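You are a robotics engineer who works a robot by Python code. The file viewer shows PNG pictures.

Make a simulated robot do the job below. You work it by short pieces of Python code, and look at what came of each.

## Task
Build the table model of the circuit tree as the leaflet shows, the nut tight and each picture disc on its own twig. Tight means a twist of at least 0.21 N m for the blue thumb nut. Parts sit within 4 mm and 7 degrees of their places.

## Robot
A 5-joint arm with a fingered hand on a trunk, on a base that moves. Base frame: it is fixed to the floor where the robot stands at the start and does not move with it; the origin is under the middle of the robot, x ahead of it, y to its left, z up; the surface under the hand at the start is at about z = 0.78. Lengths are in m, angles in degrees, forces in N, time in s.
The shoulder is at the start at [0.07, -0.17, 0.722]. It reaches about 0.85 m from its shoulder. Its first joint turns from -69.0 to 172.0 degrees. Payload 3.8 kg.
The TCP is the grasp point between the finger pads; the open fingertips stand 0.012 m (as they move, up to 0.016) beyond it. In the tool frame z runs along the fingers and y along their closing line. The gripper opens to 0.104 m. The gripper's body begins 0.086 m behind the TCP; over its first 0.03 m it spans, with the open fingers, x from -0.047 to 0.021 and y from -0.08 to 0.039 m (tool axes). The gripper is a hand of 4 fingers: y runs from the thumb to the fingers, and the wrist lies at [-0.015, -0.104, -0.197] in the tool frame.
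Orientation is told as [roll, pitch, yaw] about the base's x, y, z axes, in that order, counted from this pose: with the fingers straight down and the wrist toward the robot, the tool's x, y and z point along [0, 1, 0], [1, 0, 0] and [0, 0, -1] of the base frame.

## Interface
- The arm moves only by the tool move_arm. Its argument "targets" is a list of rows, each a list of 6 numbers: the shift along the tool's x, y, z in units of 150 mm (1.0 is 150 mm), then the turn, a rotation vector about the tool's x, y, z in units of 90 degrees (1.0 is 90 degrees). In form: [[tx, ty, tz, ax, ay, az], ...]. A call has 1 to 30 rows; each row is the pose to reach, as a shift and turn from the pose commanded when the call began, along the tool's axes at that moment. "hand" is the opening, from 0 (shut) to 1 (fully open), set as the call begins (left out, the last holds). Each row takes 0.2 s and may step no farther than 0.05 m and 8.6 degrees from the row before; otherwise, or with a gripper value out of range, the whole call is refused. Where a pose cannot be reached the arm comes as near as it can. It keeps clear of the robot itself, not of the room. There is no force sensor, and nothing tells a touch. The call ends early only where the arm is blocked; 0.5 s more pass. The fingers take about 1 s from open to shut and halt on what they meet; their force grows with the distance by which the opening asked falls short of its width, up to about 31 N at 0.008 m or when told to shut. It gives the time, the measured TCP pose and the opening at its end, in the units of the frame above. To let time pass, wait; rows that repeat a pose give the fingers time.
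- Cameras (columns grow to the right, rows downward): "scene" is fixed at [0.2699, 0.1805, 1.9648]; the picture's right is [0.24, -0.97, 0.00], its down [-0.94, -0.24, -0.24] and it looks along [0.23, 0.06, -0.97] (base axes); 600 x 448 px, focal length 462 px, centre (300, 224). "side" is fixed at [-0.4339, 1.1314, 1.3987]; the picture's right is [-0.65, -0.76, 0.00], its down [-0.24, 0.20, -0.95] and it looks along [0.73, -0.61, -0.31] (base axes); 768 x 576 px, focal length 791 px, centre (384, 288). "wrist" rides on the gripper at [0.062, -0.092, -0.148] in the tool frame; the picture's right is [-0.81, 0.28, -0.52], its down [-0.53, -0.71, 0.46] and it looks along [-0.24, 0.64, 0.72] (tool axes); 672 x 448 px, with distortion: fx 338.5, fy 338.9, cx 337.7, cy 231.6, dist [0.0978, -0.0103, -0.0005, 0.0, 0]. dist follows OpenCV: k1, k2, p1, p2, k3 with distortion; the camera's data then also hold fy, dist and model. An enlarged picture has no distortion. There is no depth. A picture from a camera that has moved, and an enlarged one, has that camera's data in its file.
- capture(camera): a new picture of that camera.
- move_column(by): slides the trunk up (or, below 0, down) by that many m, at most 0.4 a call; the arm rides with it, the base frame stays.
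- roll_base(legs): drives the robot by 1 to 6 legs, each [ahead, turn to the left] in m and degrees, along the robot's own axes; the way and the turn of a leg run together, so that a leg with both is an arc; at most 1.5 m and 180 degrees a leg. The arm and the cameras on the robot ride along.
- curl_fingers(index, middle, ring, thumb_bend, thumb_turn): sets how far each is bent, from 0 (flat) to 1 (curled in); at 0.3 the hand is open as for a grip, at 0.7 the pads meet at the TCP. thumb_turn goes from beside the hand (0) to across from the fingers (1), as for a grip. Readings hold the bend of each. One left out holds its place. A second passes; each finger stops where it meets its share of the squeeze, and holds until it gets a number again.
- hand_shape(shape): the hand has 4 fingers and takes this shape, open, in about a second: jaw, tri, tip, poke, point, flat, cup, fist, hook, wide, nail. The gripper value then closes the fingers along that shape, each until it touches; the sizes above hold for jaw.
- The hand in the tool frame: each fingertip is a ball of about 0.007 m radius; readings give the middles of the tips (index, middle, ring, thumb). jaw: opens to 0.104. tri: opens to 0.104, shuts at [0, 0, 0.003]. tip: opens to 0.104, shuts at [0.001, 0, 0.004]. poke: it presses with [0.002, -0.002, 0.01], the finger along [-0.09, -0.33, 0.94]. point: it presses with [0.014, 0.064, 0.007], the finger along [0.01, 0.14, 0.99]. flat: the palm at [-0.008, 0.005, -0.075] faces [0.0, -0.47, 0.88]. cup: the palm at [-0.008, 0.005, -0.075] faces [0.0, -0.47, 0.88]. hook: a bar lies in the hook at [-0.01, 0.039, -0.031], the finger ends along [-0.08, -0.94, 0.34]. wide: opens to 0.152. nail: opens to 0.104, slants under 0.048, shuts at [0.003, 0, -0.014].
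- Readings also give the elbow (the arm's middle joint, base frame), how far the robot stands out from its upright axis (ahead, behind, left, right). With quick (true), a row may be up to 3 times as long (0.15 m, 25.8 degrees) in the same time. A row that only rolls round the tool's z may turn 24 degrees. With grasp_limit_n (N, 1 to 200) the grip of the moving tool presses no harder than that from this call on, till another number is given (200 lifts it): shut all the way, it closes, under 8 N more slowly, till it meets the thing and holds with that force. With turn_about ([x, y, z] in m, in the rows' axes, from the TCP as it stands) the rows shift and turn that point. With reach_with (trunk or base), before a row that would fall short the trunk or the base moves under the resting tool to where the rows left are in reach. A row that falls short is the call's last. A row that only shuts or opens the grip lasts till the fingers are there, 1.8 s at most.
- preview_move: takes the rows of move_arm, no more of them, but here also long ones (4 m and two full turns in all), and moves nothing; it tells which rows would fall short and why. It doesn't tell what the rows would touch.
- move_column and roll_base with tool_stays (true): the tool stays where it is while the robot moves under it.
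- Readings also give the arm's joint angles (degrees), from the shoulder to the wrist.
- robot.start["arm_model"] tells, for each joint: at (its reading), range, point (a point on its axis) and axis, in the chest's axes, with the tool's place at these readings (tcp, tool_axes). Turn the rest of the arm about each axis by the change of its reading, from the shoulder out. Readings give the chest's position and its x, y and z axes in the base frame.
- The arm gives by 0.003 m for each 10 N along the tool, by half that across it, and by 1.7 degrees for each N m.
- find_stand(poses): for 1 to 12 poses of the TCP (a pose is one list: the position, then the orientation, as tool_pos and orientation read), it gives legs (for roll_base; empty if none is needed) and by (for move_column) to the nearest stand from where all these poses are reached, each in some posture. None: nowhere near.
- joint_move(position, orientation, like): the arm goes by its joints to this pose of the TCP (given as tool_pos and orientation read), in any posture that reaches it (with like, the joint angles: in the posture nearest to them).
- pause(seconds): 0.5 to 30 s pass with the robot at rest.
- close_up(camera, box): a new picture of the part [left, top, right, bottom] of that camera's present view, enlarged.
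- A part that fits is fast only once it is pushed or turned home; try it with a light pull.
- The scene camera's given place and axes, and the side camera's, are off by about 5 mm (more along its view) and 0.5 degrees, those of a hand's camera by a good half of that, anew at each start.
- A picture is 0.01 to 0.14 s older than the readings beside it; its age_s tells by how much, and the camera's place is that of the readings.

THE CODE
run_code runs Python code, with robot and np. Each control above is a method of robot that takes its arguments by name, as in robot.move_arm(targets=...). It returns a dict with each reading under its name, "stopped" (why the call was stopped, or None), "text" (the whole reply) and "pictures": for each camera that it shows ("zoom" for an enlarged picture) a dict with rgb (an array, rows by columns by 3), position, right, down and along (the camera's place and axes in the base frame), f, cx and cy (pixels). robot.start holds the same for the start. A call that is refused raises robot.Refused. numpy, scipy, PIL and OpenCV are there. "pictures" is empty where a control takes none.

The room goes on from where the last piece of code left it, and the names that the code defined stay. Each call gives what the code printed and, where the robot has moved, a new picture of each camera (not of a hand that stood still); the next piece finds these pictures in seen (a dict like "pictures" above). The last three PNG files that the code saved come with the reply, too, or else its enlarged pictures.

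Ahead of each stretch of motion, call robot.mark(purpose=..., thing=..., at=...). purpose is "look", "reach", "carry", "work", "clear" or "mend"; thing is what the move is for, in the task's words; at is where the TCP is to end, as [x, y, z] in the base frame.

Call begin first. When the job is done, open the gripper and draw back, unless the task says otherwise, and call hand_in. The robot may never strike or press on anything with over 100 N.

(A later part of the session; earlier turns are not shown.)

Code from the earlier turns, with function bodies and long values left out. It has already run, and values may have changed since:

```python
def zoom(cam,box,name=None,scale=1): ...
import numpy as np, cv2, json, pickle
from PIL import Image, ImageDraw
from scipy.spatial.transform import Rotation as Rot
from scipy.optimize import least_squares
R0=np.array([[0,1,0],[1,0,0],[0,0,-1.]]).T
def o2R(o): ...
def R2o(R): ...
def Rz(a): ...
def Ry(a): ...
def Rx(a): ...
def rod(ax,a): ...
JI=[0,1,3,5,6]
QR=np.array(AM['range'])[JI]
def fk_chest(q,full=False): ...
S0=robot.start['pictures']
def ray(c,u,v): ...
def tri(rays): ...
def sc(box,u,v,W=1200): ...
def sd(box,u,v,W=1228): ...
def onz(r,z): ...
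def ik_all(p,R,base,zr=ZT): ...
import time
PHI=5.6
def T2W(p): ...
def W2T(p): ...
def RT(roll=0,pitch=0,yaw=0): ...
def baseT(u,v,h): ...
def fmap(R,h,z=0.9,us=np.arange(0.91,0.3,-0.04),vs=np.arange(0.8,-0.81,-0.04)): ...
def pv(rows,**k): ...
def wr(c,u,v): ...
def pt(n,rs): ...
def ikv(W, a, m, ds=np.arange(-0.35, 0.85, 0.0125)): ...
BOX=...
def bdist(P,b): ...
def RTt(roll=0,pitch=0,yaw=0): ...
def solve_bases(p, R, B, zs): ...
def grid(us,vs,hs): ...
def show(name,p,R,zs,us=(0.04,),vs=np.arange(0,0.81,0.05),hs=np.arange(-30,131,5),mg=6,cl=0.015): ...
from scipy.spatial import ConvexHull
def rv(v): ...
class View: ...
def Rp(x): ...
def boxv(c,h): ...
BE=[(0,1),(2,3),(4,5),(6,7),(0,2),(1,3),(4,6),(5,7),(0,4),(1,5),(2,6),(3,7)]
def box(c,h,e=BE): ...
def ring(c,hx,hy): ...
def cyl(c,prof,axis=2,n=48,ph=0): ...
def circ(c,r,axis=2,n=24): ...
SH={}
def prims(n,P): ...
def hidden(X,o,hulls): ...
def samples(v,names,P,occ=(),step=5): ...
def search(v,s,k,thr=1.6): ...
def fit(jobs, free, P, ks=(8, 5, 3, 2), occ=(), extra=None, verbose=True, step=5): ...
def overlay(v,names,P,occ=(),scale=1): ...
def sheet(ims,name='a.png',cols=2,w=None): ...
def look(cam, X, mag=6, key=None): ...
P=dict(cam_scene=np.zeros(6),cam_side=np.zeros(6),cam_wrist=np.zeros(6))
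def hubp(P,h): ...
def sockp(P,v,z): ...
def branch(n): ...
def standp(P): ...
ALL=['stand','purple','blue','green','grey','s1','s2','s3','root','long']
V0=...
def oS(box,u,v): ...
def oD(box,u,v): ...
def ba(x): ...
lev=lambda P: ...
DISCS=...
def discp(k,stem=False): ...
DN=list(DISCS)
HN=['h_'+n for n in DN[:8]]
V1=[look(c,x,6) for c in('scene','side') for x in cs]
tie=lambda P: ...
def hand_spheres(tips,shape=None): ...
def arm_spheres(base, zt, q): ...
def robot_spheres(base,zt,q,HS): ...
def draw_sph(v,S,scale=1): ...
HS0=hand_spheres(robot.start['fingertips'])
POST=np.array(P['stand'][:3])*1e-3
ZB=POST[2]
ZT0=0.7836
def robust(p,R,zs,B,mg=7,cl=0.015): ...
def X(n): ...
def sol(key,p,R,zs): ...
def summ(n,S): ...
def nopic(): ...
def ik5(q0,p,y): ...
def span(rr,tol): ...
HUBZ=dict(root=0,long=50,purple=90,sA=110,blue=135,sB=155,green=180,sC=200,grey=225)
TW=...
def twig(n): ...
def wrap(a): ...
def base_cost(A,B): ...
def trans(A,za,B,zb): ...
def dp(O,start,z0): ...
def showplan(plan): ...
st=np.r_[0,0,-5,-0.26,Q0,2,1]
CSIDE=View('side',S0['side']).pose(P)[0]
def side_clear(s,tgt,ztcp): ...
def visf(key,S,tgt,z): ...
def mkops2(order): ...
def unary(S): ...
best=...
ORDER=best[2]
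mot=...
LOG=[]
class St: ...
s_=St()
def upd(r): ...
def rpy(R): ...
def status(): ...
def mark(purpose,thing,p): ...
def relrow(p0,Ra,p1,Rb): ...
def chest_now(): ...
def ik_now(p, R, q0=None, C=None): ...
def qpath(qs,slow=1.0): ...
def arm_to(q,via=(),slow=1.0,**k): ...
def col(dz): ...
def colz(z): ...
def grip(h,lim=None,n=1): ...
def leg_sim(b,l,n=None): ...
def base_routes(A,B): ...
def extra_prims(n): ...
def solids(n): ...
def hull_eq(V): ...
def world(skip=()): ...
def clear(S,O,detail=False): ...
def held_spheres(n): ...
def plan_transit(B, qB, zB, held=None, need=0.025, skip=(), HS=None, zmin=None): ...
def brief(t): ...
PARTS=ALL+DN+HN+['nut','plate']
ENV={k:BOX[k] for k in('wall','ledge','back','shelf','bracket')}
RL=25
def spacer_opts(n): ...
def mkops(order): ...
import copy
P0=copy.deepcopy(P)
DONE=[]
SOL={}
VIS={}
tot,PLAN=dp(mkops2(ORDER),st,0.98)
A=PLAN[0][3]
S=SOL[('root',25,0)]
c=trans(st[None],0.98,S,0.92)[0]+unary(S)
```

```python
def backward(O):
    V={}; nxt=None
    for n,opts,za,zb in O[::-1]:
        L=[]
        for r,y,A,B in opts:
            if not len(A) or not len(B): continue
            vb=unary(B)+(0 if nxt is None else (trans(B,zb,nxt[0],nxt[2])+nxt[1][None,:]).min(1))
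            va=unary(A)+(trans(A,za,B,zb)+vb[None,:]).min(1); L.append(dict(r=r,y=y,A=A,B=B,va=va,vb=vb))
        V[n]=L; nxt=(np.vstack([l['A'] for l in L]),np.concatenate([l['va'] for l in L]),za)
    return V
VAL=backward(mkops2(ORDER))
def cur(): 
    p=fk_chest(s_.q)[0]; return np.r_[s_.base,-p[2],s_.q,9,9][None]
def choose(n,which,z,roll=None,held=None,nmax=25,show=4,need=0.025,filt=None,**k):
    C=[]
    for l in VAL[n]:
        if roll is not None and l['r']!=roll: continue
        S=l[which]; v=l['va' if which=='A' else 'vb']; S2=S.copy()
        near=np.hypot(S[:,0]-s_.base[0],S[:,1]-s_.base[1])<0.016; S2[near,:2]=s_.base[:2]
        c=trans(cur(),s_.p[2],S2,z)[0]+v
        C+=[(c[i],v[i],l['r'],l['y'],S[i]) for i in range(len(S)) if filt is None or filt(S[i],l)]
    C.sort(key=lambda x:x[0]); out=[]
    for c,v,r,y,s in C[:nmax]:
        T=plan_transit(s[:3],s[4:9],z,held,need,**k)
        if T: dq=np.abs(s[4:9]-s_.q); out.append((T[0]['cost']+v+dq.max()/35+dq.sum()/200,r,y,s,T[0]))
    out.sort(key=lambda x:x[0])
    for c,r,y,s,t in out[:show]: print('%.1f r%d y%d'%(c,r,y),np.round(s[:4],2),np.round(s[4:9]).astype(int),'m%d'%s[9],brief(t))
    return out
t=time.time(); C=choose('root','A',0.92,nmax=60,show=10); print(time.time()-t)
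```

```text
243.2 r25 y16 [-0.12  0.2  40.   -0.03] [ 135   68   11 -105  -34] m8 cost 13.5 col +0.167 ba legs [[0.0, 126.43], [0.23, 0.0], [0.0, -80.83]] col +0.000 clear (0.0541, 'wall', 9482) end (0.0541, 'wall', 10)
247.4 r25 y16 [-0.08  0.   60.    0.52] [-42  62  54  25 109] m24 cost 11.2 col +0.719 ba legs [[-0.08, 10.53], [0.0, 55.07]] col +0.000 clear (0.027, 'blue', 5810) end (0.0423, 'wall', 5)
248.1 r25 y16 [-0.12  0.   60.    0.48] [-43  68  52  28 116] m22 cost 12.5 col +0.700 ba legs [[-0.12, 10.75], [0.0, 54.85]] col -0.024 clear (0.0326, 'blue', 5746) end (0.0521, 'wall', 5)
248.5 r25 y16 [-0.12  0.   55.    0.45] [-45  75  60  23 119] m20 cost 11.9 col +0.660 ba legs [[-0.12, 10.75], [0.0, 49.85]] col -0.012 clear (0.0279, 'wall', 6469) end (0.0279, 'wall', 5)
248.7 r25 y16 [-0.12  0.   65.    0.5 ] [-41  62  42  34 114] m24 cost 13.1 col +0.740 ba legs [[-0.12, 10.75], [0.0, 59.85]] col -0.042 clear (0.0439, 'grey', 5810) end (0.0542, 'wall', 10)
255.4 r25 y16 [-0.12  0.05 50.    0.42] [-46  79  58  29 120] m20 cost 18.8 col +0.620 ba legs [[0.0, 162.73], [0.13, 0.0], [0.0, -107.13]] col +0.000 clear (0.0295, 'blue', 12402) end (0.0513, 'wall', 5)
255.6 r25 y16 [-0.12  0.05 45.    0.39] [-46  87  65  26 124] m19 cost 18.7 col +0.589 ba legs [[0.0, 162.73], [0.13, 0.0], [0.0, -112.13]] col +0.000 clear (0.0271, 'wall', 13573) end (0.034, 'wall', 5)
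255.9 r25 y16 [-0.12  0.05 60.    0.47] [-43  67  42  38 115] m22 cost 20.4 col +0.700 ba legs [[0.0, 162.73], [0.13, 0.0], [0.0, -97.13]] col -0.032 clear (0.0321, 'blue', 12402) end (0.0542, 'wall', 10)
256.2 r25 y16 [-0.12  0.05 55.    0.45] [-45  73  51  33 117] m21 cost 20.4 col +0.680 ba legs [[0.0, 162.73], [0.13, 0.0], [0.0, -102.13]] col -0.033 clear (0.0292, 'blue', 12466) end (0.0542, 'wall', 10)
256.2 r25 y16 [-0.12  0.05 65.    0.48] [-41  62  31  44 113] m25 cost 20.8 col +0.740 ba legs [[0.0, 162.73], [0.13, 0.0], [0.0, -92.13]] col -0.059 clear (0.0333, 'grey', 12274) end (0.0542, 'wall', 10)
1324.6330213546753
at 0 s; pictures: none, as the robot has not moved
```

```python
def clear(S,O,detail=False):
    best=(9,'',-1); al={}; idx=np.arange(len(S))
    small=[o for o in O if o[0] in PARTS]; groups=[[o for o in small if o[2][1]<0.3],[o for o in small if o[2][1]>=0.3]]+[[o] for o in O if o[0] not in PARTS]
    for g in groups:
        if not g: continue
        lo=np.min([o[2] for o in g],0); hi=np.max([o[3] for o in g],0)
        m=(np.maximum(lo-S[:,:3],S[:,:3]-hi).max(1)-S[:,3])<0.06
        if not m.any(): continue
        T=S[m]; ii=idx[m]
        for n,E,lo,hi in g:
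            d=np.linalg.norm(np.maximum(np.maximum(lo-T[:,:3],T[:,:3]-hi),0),axis=1)
            if E is not None:
                k=(d-T[:,3])<(0.012 if detail else min(0.06,best[0]))
                if k.any(): d[k]=np.maximum(d[k],(T[k,:3]@E[:,:3].T+E[:,3]).max(1))
            d=d-T[:,3]; i=d.argmin()
            if d[i]<best[0]: best=(round(float(d[i]),4),n,int(ii[i]))
            if detail and d[i]<al.get(n,(0.012,))[0]: al[n]=(round(float(d[i]),4),int(ii[i]))
            if not detail and best[0]<-0.005: return best
    return al if detail else best
def plan_transit(B,qB,zB,held=None,need=0.025,skip=(),HS=None,zmin=None,via=(),O=None,dbg=False):
    HS=hand_spheres(s_.tips) if HS is None else HS
    if held: HS=np.vstack([HS,held_spheres(held)])
    O=O or world(tuple(skip)+((held,) if held else ())); z2=zB-fk_chest(qB)[0][2]; res=[]
    qs=[s_.q,*via,qB]; Q=np.vstack([np.linspace(a,b,int(np.abs(b-a).max()/3)+2) for a,b in zip(qs,qs[1:])])
    SQ=np.array([robot_spheres((0,0,0),0,q,HS) for q in Q])
    def put(S,b): S=S.reshape(-1,4).copy(); S[:,:3]=S[:,:3]@Rz(b[2]).T+[b[0],b[1],0]; return S
    zs=sorted(set([s_.zt,z2]+list(np.arange(min(s_.zt,z2),1.475,0.025))),key=lambda z:abs(z-s_.zt)+abs(z-z2)+(0 if z in(s_.zt,z2) else 0.1)+0.01*abs(z-z2))
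    for c,legs,path in base_routes(s_.base,B)[:2]:
        for order in (('ba','ab') if legs else ('ba',)):
            SS=np.vstack([put(SQ[0],b) for b in path]+[put(SQ,path[-1])] if order=='ba' else [put(SQ,path[0])]+[put(SQ[-1],b) for b in path])
            if (SS[:,1]-SS[:,3]).min()<ENV['wall'][1][1]+need or (SS[:,0]+SS[:,3]).max()>0.98-need:
                if dbg: print(order,'wall',(SS[:,1]-SS[:,3]).min(),(SS[:,0]+SS[:,3]).max())
                continue
            SS=SS[(SS[:,0]+SS[:,3]>0.33)|(SS[:,1]-SS[:,3]<-0.23)]; ov=SS[(SS[:,0]>0.388)&(SS[:,1]<0.705)]; zlow=0.7836+need-(ov[:,2]-ov[:,3]).min() if len(ov) else 0
            for z in zs:
                if z>1.48 or z<zlow or (zmin and z<zmin): continue
                cl=clear(SS+[0,0,z,0],O)
                if dbg: print(order,round(z,3),cl,end='; ')
                if cl[0]>=need:
                    a=put(SQ[0],path[0]); b=put(SQ[-1],path[-1])
                    c1=clear(np.vstack([a+[0,0,x,0] for x in np.linspace(s_.zt,z,15)]),O) if z<s_.zt else (9,); c2=clear(np.vstack([b+[0,0,x,0] for x in np.linspace(z,z2,15)]),O)
                    if c1[0]<0.012: continue
                    res.append(dict(cost=c+(abs(z-s_.zt)+abs(z-z2))/0.12+(z!=s_.zt)+(z!=z2)+(order=='ab')*1.5,z1=z,z2=z2,legs=legs,order=order,cl=cl,cl2=c2,end=path[-1],via=via)); break
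    return sorted(res,key=lambda x:x['cost'])
S=SOL[('root',25,0)]; O=world(); t=time.time()
s=S[(abs(S[:,0])<1e-6)&(abs(S[:,1]-0.25)<1e-6)&(S[:,2]==65)][0]; print(plan_transit(s[:3],s[4:9],0.92,O=O,dbg=True)); print(time.time()-t)
print(np.round(S[(S[:,1]<0.11)&(S[:,0]>-0.05)][:,[0,1,2,3,4,5,6,7,8,9]],2))
```

```text
ba 1.299 (-0.0474, 'shelf', 3893); ba 1.297 (-0.0474, 'shelf', 3893); ba 1.272 (-0.0474, 'shelf', 3893); ba 1.247 (-0.0474, 'shelf', 3893); ba 1.222 (-0.0072, 'book', 5046); ba 1.322 (-0.0474, 'shelf', 3893); ba 1.347 (-0.0474, 'shelf', 3893); ba 1.372 (-0.0474, 'shelf', 3893); ba 1.397 (-0.0474, 'shelf', 3893); ba 1.422 (-0.0474, 'shelf', 3893); ba 1.447 (-0.0474, 'shelf', 3893); ba 1.472 (-0.0474, 'shelf', 3893); ab wall -0.8861988453493382 0.7784968504700303
ba 1.299 (-0.0474, 'shelf', 3906); ba 1.297 (-0.0474, 'shelf', 3906); ba 1.272 (-0.0474, 'shelf', 3906); ba 1.247 (-0.0474, 'shelf', 3906); ba 1.222 (-0.0072, 'book', 5059); ba 1.322 (-0.0474, 'shelf', 3906); ba 1.347 (-0.0474, 'shelf', 3906); ba 1.372 (-0.0474, 'shelf', 3906); ba 1.397 (-0.0474, 'shelf', 3906); ba 1.422 (-0.0474, 'shelf', 3906); ba 1.447 (-0.0474, 'shelf', 3906); ba 1.472 (-0.0474, 'shelf', 3906); ab wall -0.8861988453493382 0.7738274144335933
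[]
0.20996594429016113
[[  -0.04    0.05   50.      0.5   -45.17   66.49   65.71   21.11  107.3    20.83]
 [  -0.04    0.05   55.      0.53  -43.05   60.02   56.25   26.41  104.29   22.95]
 [  -0.04    0.1    40.      0.45  -47.3    78.77   71.26   22.79  112.33   18.7 ]
 [  -0.04    0.1    45.      0.48  -46.54   71.69   64.16   26.39  108.9    19.46]
 [  -0.04    0.1    50.      0.5   -45.09   65.24   55.82   30.97  106.04   20.91]
 [  -0.04    0.1    55.      0.52  -42.97   59.5    46.02   36.59  103.77   23.03]
 [  -0.04    0.1    60.      0.54  -40.23   54.63   34.55   43.44  102.2    25.77]
 [  -0.04    0.1    65.      0.55  -37.04   50.82   21.19   51.75  101.49   19.19]
 [   0.      0.1    40.      0.48  -47.76   72.57   74.34   19.83  106.11   18.24]
 [   0.      0.1    45.      0.51  -46.61   65.61   66.56   24.02  102.82   19.39]
 [   0.      0.1    50.      0.54  -44.71   59.29   57.44   29.17  100.08   21.29]
 [   0.04    0.1    45.      0.54  -46.68   59.61   67.95   22.67   96.82   19.32]
 [  -0.04    0.     90.      0.52  162.12  138.12   41.3   -85.15  -75.21    7.88]
 [  -0.04    0.     95.      0.43  160.68  135.61   58.65 -100.31  -69.17    9.32]
 [  -0.04    0.05   80.      0.55  154.83  136.72   16.43  -71.94  -78.2    10.28]
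 [  -0.04    0.05   85.      0.51  157.38  136.65   34.1   -84.61  -75.58   10.35]
 [  -0.04    0.05   90.      0.42  156.79  134.33   52.97 -100.67  -69.93   12.67]
 [  -0.04    0.1    75.      0.52  149.6   133.48   10.32  -72.64  -77.14    8.32]
 [  -0.04    0.1    80.      0.48  152.39  134.15   27.7   -84.94  -75.11   12.85]
 [   0.      0.05   90.      0.45  161.41  137.66   59.82 -104.2   -74.56    8.59]
 [   0.      0.1    80.      0.52  156.59  138.41   32.82  -87.02  -80.26    8.59]
 [   0.      0.1    85.      0.43  156.84  136.2    52.74 -103.64  -75.     10.8 ]]
at 0 s; pictures: none, as the robot has not moved
```

```python
def choose(n,which,z,roll=None,held=None,nmax=60,show=4,need=0.025,filt=None,skip=(),**k):
    C=[]; O=world(tuple(skip)+((held,) if held else ()))
    for l in VAL[n]:
        if roll is not None and l['r']!=roll: continue
        S=l[which]; v=l['va' if which=='A' else 'vb']; S2=S.copy()
        near=np.hypot(S[:,0]-s_.base[0],S[:,1]-s_.base[1])<0.016; S2[near,:2]=s_.base[:2]
        c=trans(cur(),s_.p[2],S2,z)[0]+v
        C+=[(c[i],v[i],l['r'],l['y'],S[i]) for i in range(len(S)) if filt is None or filt(S[i],l)]
    C.sort(key=lambda x:x[0]); out=[]; t0=time.time()
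    for c,v,r,y,s in C[:nmax]:
        if time.time()-t0>100: break
        if len(out)>=show and c>sorted(o[0] for o in out)[show-1]+1: break
        T=plan_transit(s[:3],s[4:9],z,held,need,O=O,**k)
        if T: dq=np.abs(s[4:9]-s_.q); out.append((T[0]['cost']+v+dq.max()/35+dq.sum()/200,r,y,s,T[0]))
    out.sort(key=lambda x:x[0])
    for c,r,y,s,t in out[:show]: print('%.1f r%d y%d'%(c,r,y),np.round(s[:4],2),np.round(s[4:9]).astype(int),'m%d'%s[9],brief(t))
    return out
t=time.time(); C=choose('root','A',0.92,nmax=300,show=10); print(time.time()-t)
```

```text
243.2 r25 y16 [-0.12  0.2  40.   -0.03] [ 135   68   11 -105  -34] m8 cost 13.5 col +0.167 ba legs [[0.0, 126.43], [0.23, 0.0], [0.0, -80.83]] col +0.000 clear (0.0541, 'wall', 4063) end (0.0541, 'wall', 10)
247.4 r25 y16 [-0.08  0.   60.    0.52] [-42  62  54  25 109] m24 cost 11.2 col +0.719 ba legs [[-0.08, 10.53], [0.0, 55.07]] col +0.000 clear (0.0271, 'blue', 4616) end (0.0423, 'wall', 5)
248.1 r25 y16 [-0.12  0.   60.    0.48] [-43  68  52  28 116] m22 cost 12.5 col +0.700 ba legs [[-0.12, 10.75], [0.0, 54.85]] col -0.024 clear (0.0331, 'blue', 4183) end (0.0521, 'wall', 5)
248.3 r25 y16 [-0.12  0.   55.    0.45] [-45  75  60  23 119] m20 cost 11.7 col +0.650 ba legs [[-0.12, 10.75], [0.0, 49.85]] col -0.002 clear (0.026, 'blue', 4147) end (0.0279, 'wall', 5)
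248.4 r25 y16 [-0.12  0.   65.    0.5 ] [-41  62  42  34 114] m24 cost 12.9 col +0.725 ba legs [[-0.12, 10.75], [0.0, 59.85]] col -0.027 clear (0.0294, 'grey', 4020) end (0.0542, 'wall', 10)
253.3 r25 y16 [-0.12  0.2  35.    0.28] [-46  97  45  53 127] m19 cost 18.0 col +0.525 ba legs [[0.0, 126.43], [0.23, 0.0], [0.0, -85.83]] col -0.050 clear (0.0259, 'wall', 5739) end (0.0542, 'wall', 10)
253.7 r25 y16 [-0.12  0.15 40.    0.34] [-47  90  51  43 123] m19 cost 18.0 col +0.550 ba legs [[0.0, 134.09], [0.19, 0.0], [0.0, -88.49]] col -0.010 clear (0.0275, 'leaflet', 4338) end (0.0542, 'wall', 10)
253.9 r25 y16 [-0.12  0.2  40.    0.31] [-47  90  39  55 123] m19 cost 18.4 col +0.575 ba legs [[0.0, 126.43], [0.23, 0.0], [0.0, -80.83]] col -0.069 clear (0.0302, 'green', 4835) end (0.0542, 'wall', 10)
253.9 r25 y16 [-0.12  0.15 55.    0.4 ] [-45  72  28  55 117] m21 cost 19.6 col +0.700 ba legs [[0.0, 134.09], [0.19, 0.0], [0.0, -73.49]] col -0.102 clear (0.0333, 'blue', 4821) end (0.0542, 'wall', 10)
254.0 r25 y16 [-0.12  0.1  40.    0.36] [-46  91  61  33 125] m19 cost 17.6 col +0.553 ba legs [[0.0, 145.58], [0.16, 0.0], [0.0, -99.98]] col +0.000 clear (0.04, 'leaflet', 4316) end (0.0542, 'wall', 10)
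25.508747100830078
at 0 s; pictures: none, as the robot has not moved
```

```python
S=SOL[('root',25,0)]; l=VAL['root'][0]; m=(S[:,4]>100)&(S[:,9]>9)
c=trans(cur(),s_.p[2],S,0.92)[0]+l['va']
ii=[i for i in np.argsort(c) if m[i]]
for i in ii[:14]: print(round(c[i],1),np.round(S[i,:4],2),np.round(S[i,4:10]).astype(int))
print('low d'); 
for i in [i for i in ii if S[i,3]<0.33][:8]: print(round(c[i],1),np.round(S[i,:4],2),np.round(S[i,4:10]).astype(int))
rng=np.random.default_rng(0)
def via_search(s,z,held=None,need=0.025,n=60,skip=(),**k):
    O=world(tuple(skip)+((held,) if held else ())); a,b=s_.q,s[4:9]; cand=[]
    for _ in range(n*4):
        v=np.clip((a+b)/2+rng.normal(0,1,5)*[25,15,25,20,0],QR[:,0]+6,QR[:,1]-6); cand.append((np.abs(v-a).max()+np.abs(b-v).max()+0.4*(np.linalg.norm(v-a)+np.linalg.norm(b-v)),v))
    cand.sort(key=lambda x:x[0]); best=None
    for L,v in cand[:n*2:2]:
        T=plan_transit(s[:3],b,z,held,need,via=(v,),O=O,**k)
        if T and (best is None or T[0]['cost']+L/50<best[0]): best=(T[0]['cost']+L/50,T[0])
    return best
s=S[(abs(S[:,0])<1e-6)&(abs(S[:,1]-0.25)<1e-6)&(S[:,2]==65)][0]
b=via_search(s,0.92,n=100); print(b and (b[0],brief(b[1]),np.round(b[1]['via'])))
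```

```text
242.0 [-0.12  0.   90.    0.43] [151 129  31 -83 -63  18]
242.8 [ 0.    0.25 65.    0.38] [141 125  22 -96 -74  19]
242.8 [-0.12  0.05 85.    0.4 ] [147 126  29 -86 -63  21]
243.0 [ 0.    0.1  85.    0.43] [ 157  136   53 -104  -75   11]
243.2 [-0.04  0.2  70.    0.39] [143 125  22 -92 -71  20]
243.7 [-0.12  0.   85.    0.48] [150 129  14 -70 -66  12]
243.9 [-0.08  0.15 75.    0.38] [144 124  24 -90 -67  22]
244.0 [ 0.    0.2  70.    0.45] [146 131  22 -90 -77  16]
244.1 [-0.08  0.   90.    0.48] [157 134  35 -82 -70  13]
244.1 [-0.04  0.   95.    0.43] [ 161  136   59 -100  -69    9]
244.1 [-0.04  0.15 75.    0.45] [148 130  23 -87 -74  17]
244.3 [-0.08  0.   85.    0.53] [155 135  18 -70 -73  12]
244.3 [-0.08  0.1  80.    0.43] [148 129  26 -86 -69  18]
245.0 [-0.12  0.05 80.    0.45] [146 126  11 -73 -66   9]
low d
None
at 0 s; pictures: none, as the robot has not moved
```

```python
def trans(A,za,B,zb):
    dz=abs((A[:,None,3]+za)-(B[None,:,3]+zb)); c=base_cost(A,B)+dz/0.12+40*np.clip(dz-0.08,0,0.15)
    dq=np.abs(A[:,None,4:9]-B[None,:,4:9]); return c+dq.max(2)/25+dq.sum(2)/150
t=time.time(); OPS=mkops2(ORDER); tot,PLAN=dp(OPS,st,0.98); print(tot,time.time()-t); showplan(PLAN)
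```

```text
302.7028568819362 11.67209768295288
root    r25 y  16  0.00 0.25   65 d 0.38 q[141 125  22 -96 -74] m19 c0.026 | -0.04 0.35  115 d 0.11 q[120 115  44 -84  -3] m30 c0.039
long    r25 y-139 -0.04 0.35   30 d 0.34 q[ 40  63  15 -75 126] m12 c0.064 | -0.04 0.35  115 d 0.11 q[120 115  44 -84  -3] m30 c0.039
purple  r25 y   0 -0.04 0.25   85 d 0.38 q[145 123  24 -71 -47] m22 c0.051 | -0.04 0.60   90 d 0.11 q[128 106  41 -93 -20] m22 c0.039
s1      r25 y -35  0.00 0.75   60 d 0.38 q[148 126  34 -73 -43] m20 c0.051 | -0.04 0.60   90 d 0.11 q[128 106  41 -93 -20] m22 c0.039
blue    r25 y   0 -0.04 0.30   90 d 0.38 q[153 129  48 -87 -52] m17 c0.051 | -0.04 0.60   90 d 0.11 q[128 106  41 -93 -20] m22 c0.039
s3      r25 y -72 -0.08 0.35   70 d 0.36 q[124 135  16 -42   3] m11 c0.065 | -0.04 0.60   90 d 0.11 q[128 106  41 -93 -20] m22 c0.039
green   r12 y   0 -0.08 0.10   85 d 0.37 q[137 126  25 -69 -53] m20 c0.039 | -0.04 0.55  105 d 0.15 q[117 119  40 -84 -20] m27 c0.052
s2      r25 y -21  0.00 0.10   90 d 0.37 q[152 131  52 -78 -37] m16 c0.043 | -0.04 0.25  120 d 0.11 q[113 113  35 -77   6] m33 c0.053
grey    r 0 y  -2 -0.08 0.00   40 d 0.39 q[ 21  24  91 -84  39] m31 c0.046 |  0.00 0.15   80 d 0.16 q[ 63  52  48 -89  37] m25 c0.064
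nut     r 0 y -60 -0.08 0.00   45 d 0.41 q[ 45  52  16 -59  68] m14 c0.070 |  0.00 0.15   80 d 0.16 q[ 63  52  48 -89  37] m25 c0.061
play    r24 y   0 -0.04 0.45   65 d 0.41 q[149 130  33 -91 -69] m17 c0.073 | -0.04 0.35  100 d 0.35 q[139 122  22 -62 -32] m19 c0.064
mail    r12 y   0 -0.04 0.60   55 d 0.45 q[143 130  19 -78 -82] m16 c0.110 |  0.00 0.75  110 d 0.37 q[135 133  32 -63 -36] m13 c0.046
phone   r24 y   0  0.00 0.55   70 d 0.52 q[162 140  42 -88 -79] m7 c0.073 |  0.00 0.55   85 d 0.36 q[142 121  19 -68 -44] m17 c0.071
lens    r12 y   0 -0.04 0.40   60 d 0.44 q[146 132  32 -85 -81] m14 c0.109 |  0.00 0.75  105 d 0.37 q[135 131  31 -64 -39] m15 c0.058
plant   r24 y   0 -0.04 0.45   55 d 0.47 q[147 132  17 -82 -78] m14 c0.097 |  0.00 0.60   85 d 0.35 q[141 120  22 -71 -43] m20 c0.077
bars    r12 y   0 -0.04 0.40   65 d 0.44 q[145 131  27 -78 -76] m16 c0.088 | -0.04 0.60  110 d 0.15 q[115 121  40 -83 -16] m25 c0.048
cloud   r12 y   0 -0.04 0.70   55 d 0.42 q[142 128  22 -82 -80] m18 c0.110 | -0.04 0.70   70 d 0.09 q[117  94  27 -86 -27] m24 c0.028
gauge   r 0 y   0 -0.08 0.60   70 d 0.41 q[139 130  27 -70 -76] m17 c0.096 | -0.08 0.60   95 d 0.08 q[ 98 105  28 -80 -13] m25 c0.039
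plate   r 0 y   0 -0.12 0.40   40 d 0.36 q[156 114  13 -66 -94] m10 c0.023 | -0.12 0.55  110 d 0.35 q[146 128  36 -40 -51] m19 c0.140
book    r 0 y   0 -0.08 0.35   65 d 0.38 q[136 126  21 -69 -74] m18 c0.106 | -0.08 0.35   65 d 0.10 q[ 76  51  39 -85  18] m29 c0.036
at 0 s; pictures: none, as the robot has not moved
```

```python
VAL=backward(OPS)
def via_search(s,z,held=None,need=0.025,n=150,skip=(),sig=(35,20,35,25,0),tmax=60,**k):
    O=world(tuple(skip)+((held,) if held else ())); a,b=s_.q,s[4:9]; best=None; t0=time.time(); mu=(a+b)/2; sg=np.array(sig,float)
    for it in range(n):
        if time.time()-t0>tmax: break
        v=np.clip((mu+rng.normal(0,1,5)*sg) if best is None else best[1]['via'][0]*0.85+mu*0.15+rng.normal(0,1,5)*sg*0.25,QR[:,0]+8,QR[:,1]-8)
        L=np.abs(v-a).max()+np.abs(b-v).max()+0.4*(np.linalg.norm(v-a)+np.linalg.norm(b-v))
        T=plan_transit(s[:3],b,z,held,need,via=(v,),O=O,**k)
        if T and (best is None or T[0]['cost']+L/50<best[0]): best=(T[0]['cost']+L/50,T[0])
    return best
s=PLAN[0][3]
b=via_search(s,0.93,n=400,need=0.04,tmax=90); print(b and (b[0],brief(b[1]),np.round(b[1]['via'])))
```

```text
None
at 0 s; pictures: none, as the robot has not moved
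```

```python
print([ (round(c,1),np.round(lg,2).tolist()) for c,lg,pa in base_routes(s_.base,s[:3])])
O=world()
for via in ([60,50,100,-80,-30],[100,60,100,-110,-30],[30,70,110,-60,-30],[160,90,90,-110,-40]):
    qs=[s_.q,np.array(via,float),s[4:9]]; Q=np.vstack([np.linspace(a,b,7)[:-1] for a,b in zip(qs,qs[1:])]+[qs[-1][None]])
    print(via)
    for q in Q[::2]:
        SS=robot_spheres(s[:3],1.31,q,HS0); print('  ',np.round(q),np.round(arm_spheres(s[:3],1.31,q)[0],2),clear(SS,O))
```

```text
[(7.7, [[0.0, 120.44], [0.26, -49.84]]), (8.3, [[0.0, 95.52], [0.25, 0.0], [0.0, -24.92]])]
[60, 50, 100, -80, -30]
   [ 127.   -6.   23. -113.    6.] [0.33 0.75 1.57] (9, '', -1)
   [ 105.   12.   49. -102.   -6.] [0.56 0.74 1.49] (9, '', -1)
   [ 82.  31.  74. -91. -18.] [0.73 0.62 1.43] (-0.011, 'shelf', 33)
   [ 60.  50. 100. -80. -30.] [0.76 0.5  1.44] (-0.0105, 'shelf', 24)
   [ 87.  75.  74. -85. -45.] [0.83 0.12 1.52] (-0.019, 'shelf', 53)
   [114. 100.  48. -91. -59.] [ 0.74 -0.18  1.3 ] (-0.0112, 'shelf', 57)
   [141. 125.  22. -96. -74.] [ 0.58 -0.12  0.93] (0.0541, 'wall', 10)
[100, 60, 100, -110, -30]
   [ 127.   -6.   23. -113.    6.] [0.33 0.75 1.57] (9, '', -1)
   [ 118.   16.   49. -112.   -6.] [0.54 0.65 1.6 ] (9, '', -1)
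   [ 109.   38.   74. -111.  -18.] [0.68 0.46 1.59] (-0.0078, 'shelf', 39)
   [ 100.   60.  100. -110.  -30.] [0.69 0.24 1.59] (-0.0062, 'shelf', 30)
   [ 114.   82.   74. -105.  -45.] [ 0.74 -0.01  1.48] (-0.012, 'shelf', 11)
   [ 128.  103.   48. -101.  -59.] [ 0.7  -0.17  1.23] (0.068, 'shelf', 58)
   [141. 125.  22. -96. -74.] [ 0.58 -0.12  0.93] (0.0541, 'wall', 10)
[30, 70, 110, -60, -30]
   [ 127.   -6.   23. -113.    6.] [0.33 0.75 1.57] (9, '', -1)
   [ 95.  19.  52. -95.  -6.] [0.64 0.73 1.42] (0.0302, 'shelf', 40)
   [ 62.  44.  81. -78. -18.] [0.81 0.54 1.35] (-0.018, 'shelf', 52)
   [ 30.  70. 110. -60. -30.] [0.76 0.49 1.41] (-0.0089, 'shelf', 17)
   [ 67.  88.  81. -72. -45.] [0.81 0.08 1.59] (-0.0183, 'shelf', 53)
   [104. 107.  51. -84. -59.] [ 0.69 -0.26  1.34] (-0.0105, 'shelf', 24)
   [141. 125.  22. -96. -74.] [ 0.58 -0.12  0.93] (0.0541, 'wall', 10)
[160, 90, 90, -110, -40]
   [ 127.   -6.   23. -113.    6.] [0.33 0.75 1.57] (9, '', -1)
   [ 138.   26.   45. -112.   -9.] [0.58 0.48 1.72] (9, '', -1)
   [ 149.   58.   68. -111.  -24.] [0.68 0.1  1.64] (-0.0072, 'shelf', 40)
   [ 160.   90.   90. -110.  -40.] [ 0.61 -0.17  1.37] (9, '', -1)
   [ 154.  102.   67. -105.  -51.] [ 0.67 -0.17  1.23] (9, '', -1)
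   [ 148.  113.   45. -101.  -63.] [ 0.66 -0.16  1.08] (0.0569, 'wall', 10)
   [141. 125.  22. -96. -74.] [ 0.58 -0.12  0.93] (0.0541, 'wall', 10)
at 0 s; pictures: none, as the robot has not moved
```

```python
f=lambda a,b:(230+a/4,260+b/4)
for z in (0.15,0.22):
    print(z,[np.round((lambda p:(p[0],p[1],np.hypot(p[0],p[1])))(onz(ray(S0['scene'],*f(*c)),z)),3).tolist() for c in((357,502),(582,560),(160,635),(97,870),(700,770))])
print('wall foot',W2T(onz(ray(S0['scene'],*f(781,432)),0)),W2T(onz(ray(S0['scene'],*f(762,520)),0)))
def seqclear(steps,held=None,skip=(),HS=None):
    HS=hand_spheres(s_.tips) if HS is None else HS
    if held: HS=np.vstack([HS,held_spheres(held)])
    O=world(tuple(skip)+((held,) if held else ())); b,z,q=s_.base.copy(),s_.zt,s_.q.copy()
    for k,a in steps:
        if k=='col': SS=[robot_spheres(b,x,q,HS) for x in np.linspace(z,a,25)]; z=a
        if k=='base':
            path=[b]
            for l in a: path+=leg_sim(path[-1],l)
            SS=[robot_spheres(x,z,q,HS) for x in path]; b=path[-1]
        if k=='arm': SS=[robot_spheres(b,z,x,HS) for x in qpath([q,*a],0.4)[0]] if qpath([q,*a],0.4) else [robot_spheres(b,z,x,HS) for x in qpath([q,*a])[0]]; q=np.array(a[-1],float)
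        print(k,clear(np.vstack(SS),O),'tcp',np.round(arm_spheres(b,z,q)[0],3))
via=np.array([150,100,60,-103,-53.])
seqclear([('col',1.03),('base',[[0,95.5],[0.25,0],[0,-25]]),('arm',[via]),('col',1.31),('arm',[s[4:9]])])
```

```text
0.15 [[0.118, 0.069, 0.137], [0.119, -0.145, 0.188], [-0.038, 0.217, 0.22], [-0.241, 0.221, 0.327], [-0.03, -0.285, 0.287]]
0.22 [[0.124, 0.073, 0.144], [0.125, -0.133, 0.182], [-0.026, 0.215, 0.217], [-0.221, 0.219, 0.311], [-0.018, -0.267, 0.268]]
wall foot [ 0.2412 -0.3688  0.    ] [ 0.1537 -0.3569  0.    ]
col (0.056, 'ledge', 960) tcp [ 0.581 -0.143  1.289]
base (0.0924, 'ledge', 0) tcp [0.329 0.75  1.289]
arm (-0.016, 'shelf', 1145) tcp [ 0.697 -0.154  0.96 ]
col (0.0605, 'leaflet', 356) tcp [ 0.697 -0.154  1.24 ]
arm (0.0525, 'wall', 1354) tcp [ 0.583 -0.125  0.931]
at 0 s; pictures: none, as the robot has not moved
```

```python
v=View('scene',robot.close_up(camera='scene',box=[235,300,535,448])['pictures']['zoom'])
im=Image.fromarray(v.rgb).resize((v.rgb.shape[1]*2,v.rgb.shape[0]*2),Image.LANCZOS); im=Image.fromarray((255*(np.array(im)/255)**0.6).astype(np.uint8)); d=ImageDraw.Draw(im)
a=np.linspace(0,2*np.pi,120)
for z,c in((0.02,(255,0,0)),(0.25,(0,255,0))):
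    for u,w in v.proj(np.column_stack([0.309*np.cos(a),0.309*np.sin(a),z+0*a]),P)*2: d.ellipse([u-1,w-1,u+1,w+1],fill=c)
for u,w in v.proj(np.array([[0,0,z] for z in np.arange(0,0.8,0.05)]),P)*2: d.ellipse([u-2,w-2,u+2,w+2],fill=(255,255,0))
for u,w in v.proj(np.array([[x,-0.365,0] for x in np.arange(-0.3,0.5,0.02)]),P)*2: d.ellipse([u-2,w-2,u+2,w+2],fill=(0,255,255))
im.save('a.png')
```

```text
at 0 s; pictures: a.png
```

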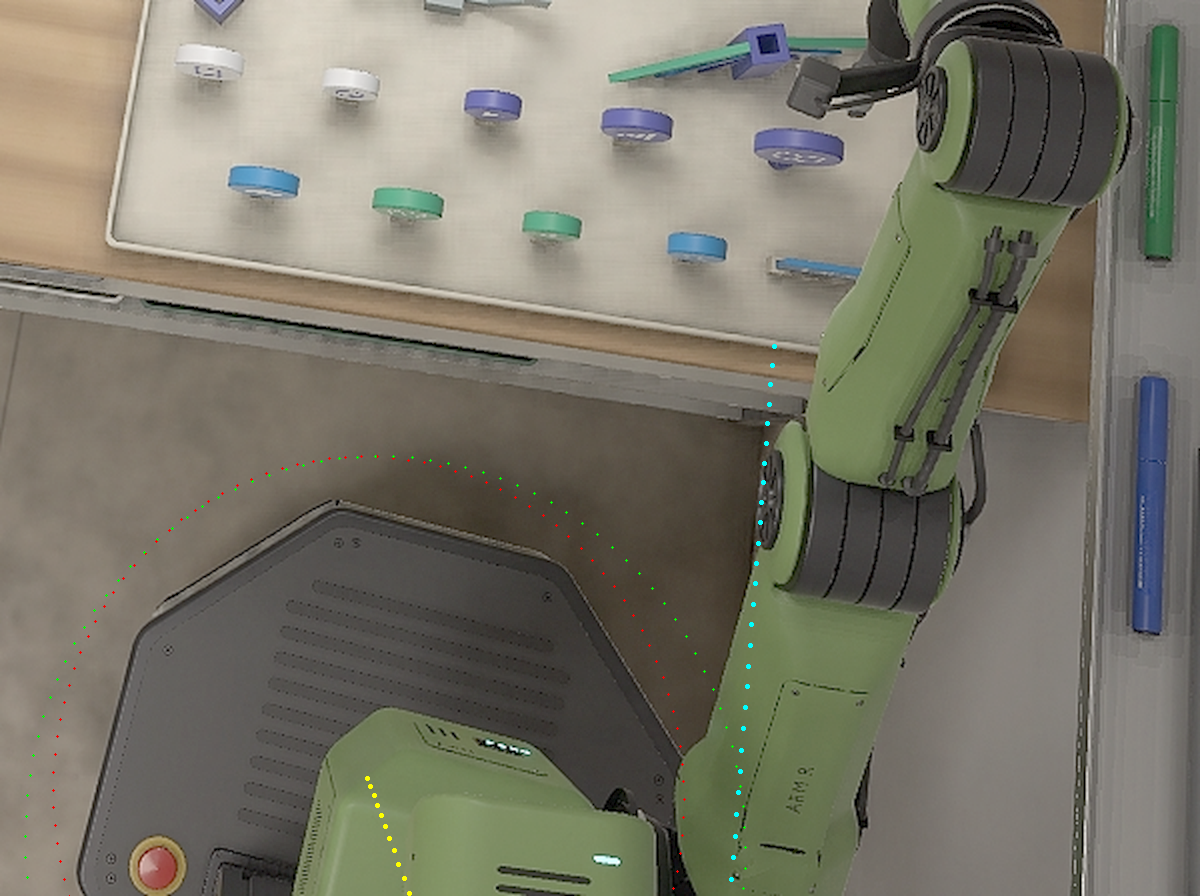

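```python
O=world(); Bs=s[:3]; qB=s[4:9]
def sweep(qa,qb,B,HS,n=None): return np.vstack([robot_spheres(B,0,q,HS) for q in np.linspace(qa,qb,n or int(np.abs(qa-qb).max()/4)+2)])
best=None
for it in range(500):
    via=(np.array([145,100,55,-103,-53.]) if best is None else best[2])+rng.normal(0,1,5)*[6,4,6,4,4]; via=np.clip(via,QR[:,0]+7,QR[:,1]-7)
    A1=sweep(s_.q,via,Bs,HS0); A2=robot_spheres(Bs,0,via,HS0); c3=clear(sweep(via,qB,Bs,HS0)+[0,0,1.31,0],O)[0]
    for z1 in (0.88,0.92,0.96,1.0):
        c=min(c3,clear(A1+[0,0,z1,0],O)[0],clear(np.vstack([A2+[0,0,z,0] for z in np.linspace(z1,1.31,8)]),O)[0],0.05)-0.0001*np.abs(via-qB).sum()
        if best is None or c>best[0]: best=(c,z1,via)
print(best)
z1,via=best[1:]
seqclear([('col',z1),('base',[[0,95.5],[0.25,0],[0,-25]]),('arm',[via]),('col',1.31),('arm',[qB])])
Q,F=qpath([s_.q,via]); print(len(Q)); print(robot.preview_move(targets=[relrow(*F[0],*f) for f in F[1:]])['text'])
```

```text
(np.float64(0.039315154169240266), 0.96, array([ 134.8728,   99.137 ,   49.9797, -103.6425,  -70.1991]))
col (0.056, 'ledge', 1216) tcp [ 0.581 -0.143  1.219]
base (0.0594, 'ledge', 0) tcp [0.329 0.75  1.219]
arm (0.047, 'shelf', 1098) tcp [ 0.714 -0.138  0.892]
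col (0.0466, 'shelf', 1593) tcp [ 0.714 -0.138  1.242]
arm (0.0466, 'shelf', 57) tcp [ 0.583 -0.125  0.931]
33
Traceback (most recent call last):
  File "code35", line 14, in <module>
    Q,F=qpath([s_.q,via]); print(len(Q)); print(robot.preview_move(targets=[relrow(*F[0],*f) for f in F[1:]])['text'])
                                                ~~~~~~~~~~~~~~~~~~^^^^^^^^^^^^^^^^^^^^^^^^^^^^^^^^^^^^^^^^^^^
Refused: the rows must be a list of 1 to 30 entries
at 0 s; pictures: none, as the robot has not moved
```

```python
def qpath(qs,slow=1.0):
    qs=np.array(qs,float); seg=np.r_[0,np.cumsum(np.linalg.norm(np.diff(qs,axis=0),axis=1)+1e-9)]; seg/=seg[-1]
    if len(qs)>2:
        from scipy.interpolate import PchipInterpolator
        f=PchipInterpolator(seg,qs)
    else: f=lambda t:qs[0]+np.outer(t,qs[1]-qs[0])
    tt=np.linspace(0,1,81); Q=f(tt); F=[fk_chest(q) for q in Q]
    L=np.r_[0,np.cumsum([max(np.linalg.norm(b[0]-a[0])/0.047,np.degrees(Rot.from_matrix(a[1].T@b[1]).magnitude())/8.2,np.abs(qb-qa).max()/12)+1e-9 for a,b,qa,qb in zip(F,F[1:],Q,Q[1:])])]/np.array(slow)
    n=int(np.ceil(L[-1])); w=np.ones(n)
    if 2<=n<=28: w=np.r_[0.5,np.ones(n-1),0.5]
    Q=f(np.interp(np.r_[0,np.cumsum(w)]/w.sum()*L[-1],L,tt)); return Q,[fk_chest(q) for q in Q]
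def roll(legs):
    r=upd(robot.roll_base(legs=[[float(a),float(b)] for a,b in legs]))
    if r.get('stopped'): raise RuntimeError(r['text'])
print(len(qpath([s_.q,via])[0]))
mark('reach','root piece',X('root')+[0,0,0.04])
col(z1-s_.zt); status(); print(s_.r['text'])
roll([[0,95.5],[0.25,0],[0,-25]]); status(); print(s_.r['text'])
```

```text
28
t 3.2 tcp [ 581.5 -142.4 1217.7] rpy [-0.1  0.  -5.6] base [ 0.   0.  -5.6] zt 0.9605 q [ 126.9   -6.6   23.  -112.9    6.6] w 0.1038 | fk err [-0.1 -1.  -1.1] [-0.11  0.01 -0.  ]
time_s: 3.2
tool_pos: [0.5926, -0.085, 1.2177]
orientation: [-0.1, 0.0, 0.0]
width: 0.1038
shape: jaw
bend: [0.3, 0.3, 0.3, 0.3, 0.97]
fingertips: [[0.0054, 0.0574, 0.0032], [-0.011, 0.0595, 0.0038], [-0.0285, 0.0592, -0.0005], [0.0002, -0.0596, 0.0014]]
joint angles: [126.9, -6.6, 0.0, 23.0, 0.0, -112.9, 6.6]
elbow: [0.3228, -0.132, 1.1865]
trunk travel left (down, up): [-0.413, 0.527]
robot x, y, heading: [0.0025, 0.0003, -0.2]
stands out: [0.669, 0.272, 0.309, 0.309]
chest position: [-0.0, 0.0002, 0.9605]
chest axes: [[1.0, 0.0, 0.0001], [0.0, 1.0, 0.0001], [-0.0001, -0.0001, 1.0]]
t 10.5 tcp [ 328.5  752.5 1219.2] rpy [ 0.   0.1 64.8] base [-0.     0.253 64.93 ] zt 0.9606 q [ 126.9   -6.5   23.2 -113.     6.5] w 0.1037 | fk err [ 0.5 -0.5 -0.6] [-0.18  0.07 -0.14]
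time_s: 10.5
tool_pos: [0.2535, 0.781, 1.2192]
orientation: [0.0, 0.1, 70.4]
width: 0.1037
shape: jaw
bend: [0.3, 0.3, 0.3, 0.3, 0.97]
fingertips: [[0.0054, 0.0574, 0.0032], [-0.011, 0.0595, 0.0038], [-0.0285, 0.0592, -0.0005], [0.0002, -0.0596, 0.0014]]
joint angles: [126.9, -6.5, 0.0, 23.2, 0.0, -113.0, 6.5]
elbow: [0.2066, 0.5108, 1.1864]
trunk travel left (down, up): [-0.412, 0.528]
robot x, y, heading: [-0.0259, 0.2503, 70.4]
stands out: [0.668, 0.272, 0.309, 0.309]
chest position: [-0.0248, 0.2514, 0.9606]
chest axes: [[0.3333, 0.9428, 0.0], [-0.9428, 0.3333, -0.0001], [-0.0001, 0.0001, 1.0]]
at 10 s; pictures: scene, wrist, side
```

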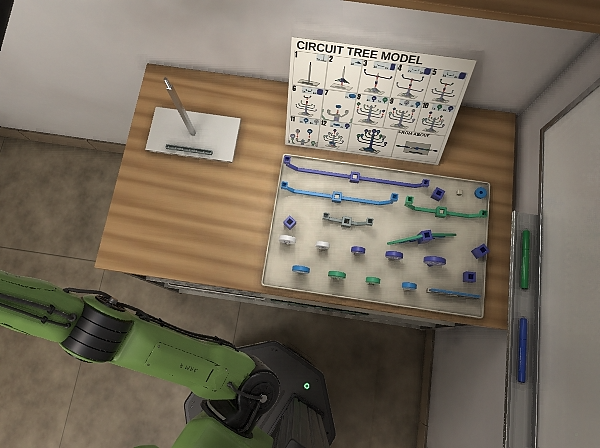

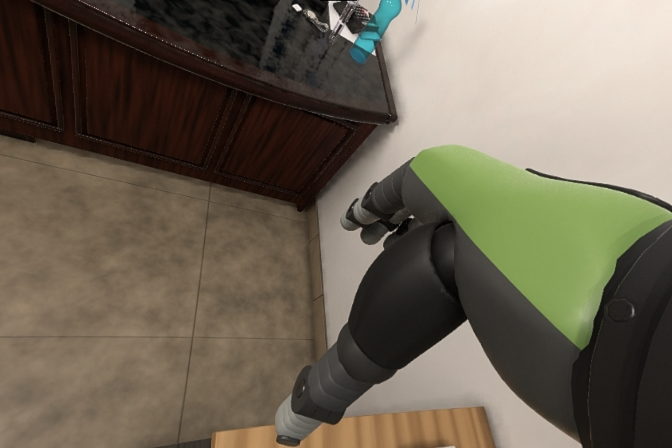

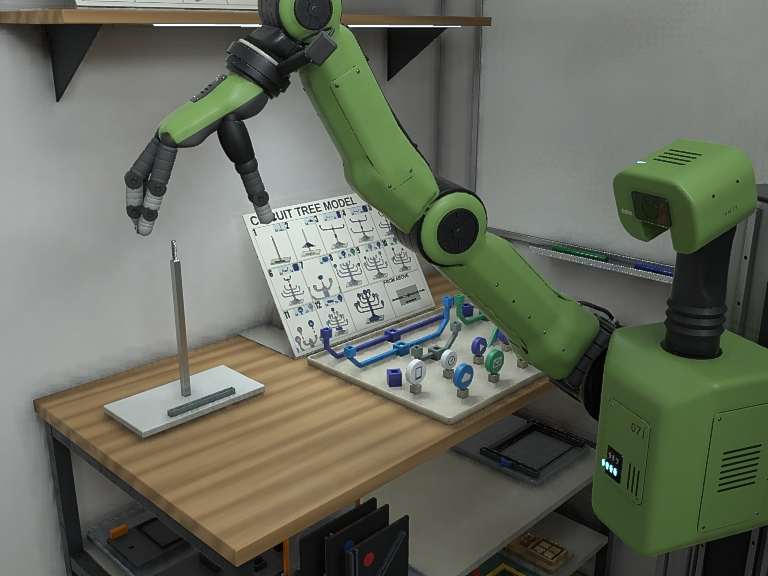

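```python
V2=[look('scene',x,6) for x in[(0.52,-0.2,0.81),(0.68,-0.2,0.81),(0.58,-0.1,0.81)]]
P['d_plate']=np.array([4,120,33.]); P['plate']=np.array([452.4,-208,819.5,0,0,0.]); P['d_nut']=np.array([15,10,4.])
fit([(v,['long','s3','root','s2','green']) for v in V2]+[(V0[13],['long','s3','root']),(V0[17],['long'])],dict(long=[3,3,0,8,0,0],s3=[3,3,0,15,0,0],root=[1,1,0,2,0,0]),P,ks=(8,6,4,2),occ=PARTS)
SH['nut']=lambda P:[cyl([0,0,0],[(P['d_nut'][0],0),(P['d_nut'][0],P['d_nut'][1])],2,12),circ([0,0,P['d_nut'][1]+.01],P['d_nut'][2])]
sheet([overlay(V2[0],['long','s3','plate','book','root'],P,scale=1.5),Image.fromarray(look('scene',X('nut'),16).rgb).resize((900,672)),Image.fromarray(V1[7].rgb[170:320,240:440]).resize((900,672),Image.LANCZOS),overlay(V2[2],['root'],P,scale=1.5)],w=700)
```

```text
samples 1248 inliers 1152 rms 0.37
   long [ 569.29 -268.06  783.61   40.63    0.      0.  ] sd [0.09 0.1  0.61]
   s3 [ 500.   -246.91  783.61    0.96    0.      0.  ] sd [0.15 0.18 1.12]
   root [ 583.8  -123.34  783.61   16.12    0.      0.  ] sd [0.09 0.1  0.54]
at 10 s; pictures: a.png
```

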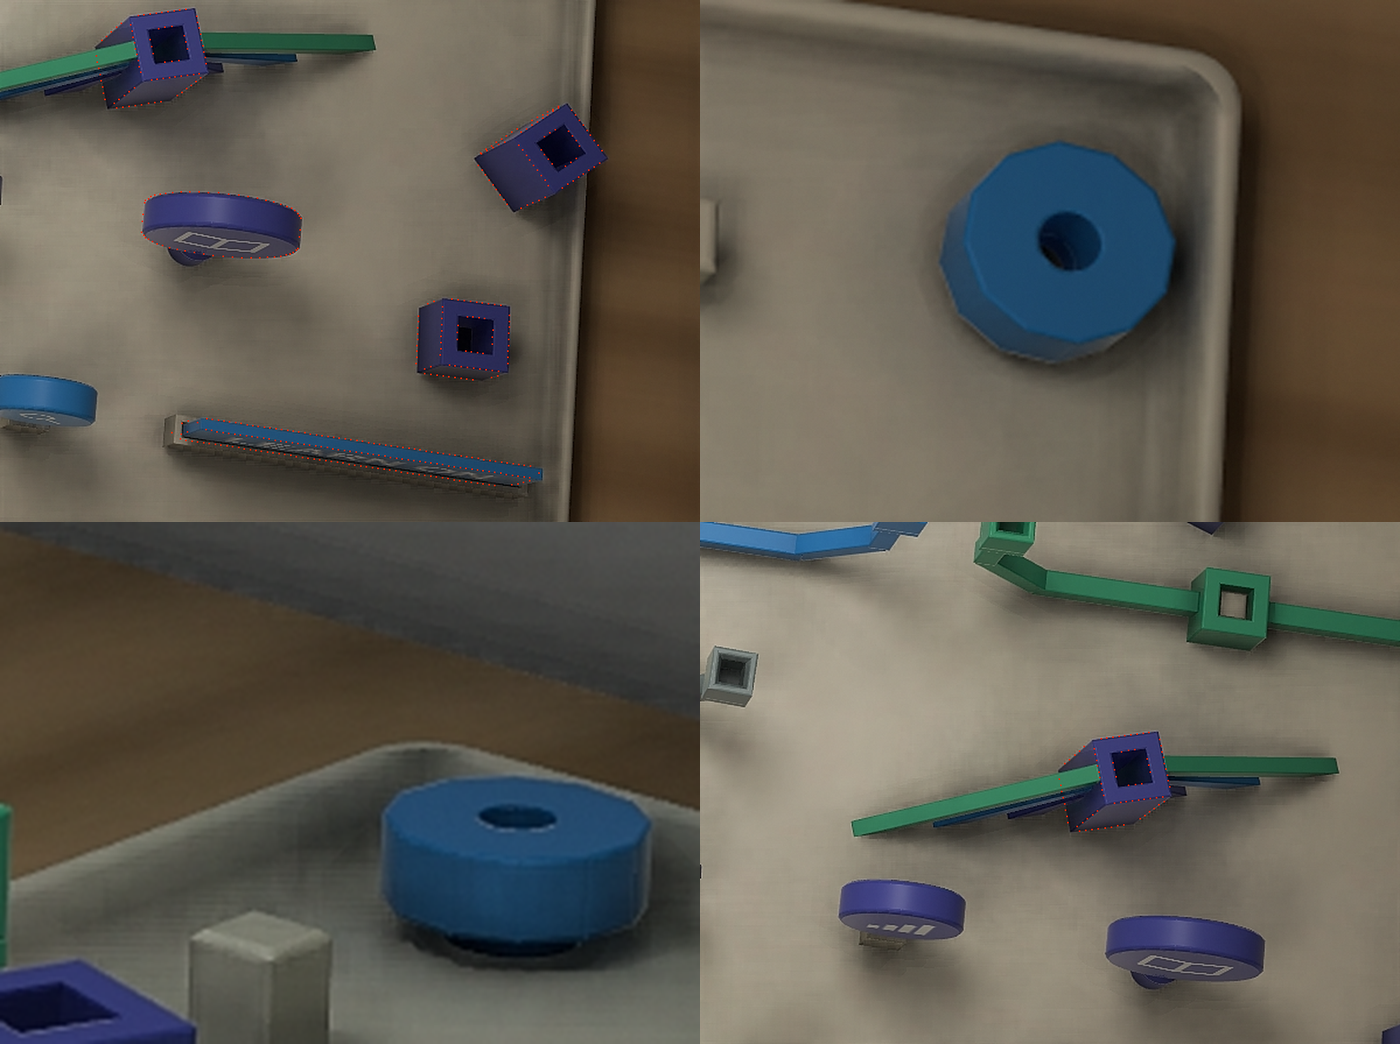

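```python
mark('reach','root piece',X('root')+[0,0,0.04])
upd(robot.hand_shape(shape='tri')); print(s_.r['fingertips'],s_.r['bend'])
seqclear([('arm',[via]),('col',1.31),('arm',[qB])])
arm_to(via,hand=0.45); status(); print(s_.r['fingertips'],s_.r['bend'], 'wanted',via)
```

```text
[[0.0088, 0.0585, 0.0032], [-0.0094, 0.0587, 0.0037], [-0.0247, -0.0071, -0.0527], [0.0002, -0.0596, 0.0014]] [0.31, 0.3, 0.93, 0.3, 0.97]
arm (0.0462, 'shelf', 2122) tcp [ 0.714 -0.134  0.892]
col (0.0465, 'shelf', 1593) tcp [ 0.714 -0.134  1.242]
arm (0.0465, 'shelf', 57) tcp [ 0.584 -0.121  0.931]
t 17.8 tcp [ 713.6 -134.   893.6] rpy [ -4.5 -13.2  20.1] base [ 0.     0.252 64.974] zt 0.9605 q [ 134.7   99.1   50.2 -103.8  -70.2] w 0.0462 | fk err [-0.4  0.2 -0.1] [ 0.06 -0.01 -0.03]
[[0.0089, 0.03, 0.0033], [-0.0093, 0.0315, 0.0041], [-0.0256, -0.0082, -0.0564], [-0.0006, -0.0324, 0.0025]] [0.52, 0.52, 0.95, 0.52, 1.0] wanted [ 134.8728   99.137    49.9797 -103.6425  -70.1991]
at 18 s; pictures: scene, wrist, side
```

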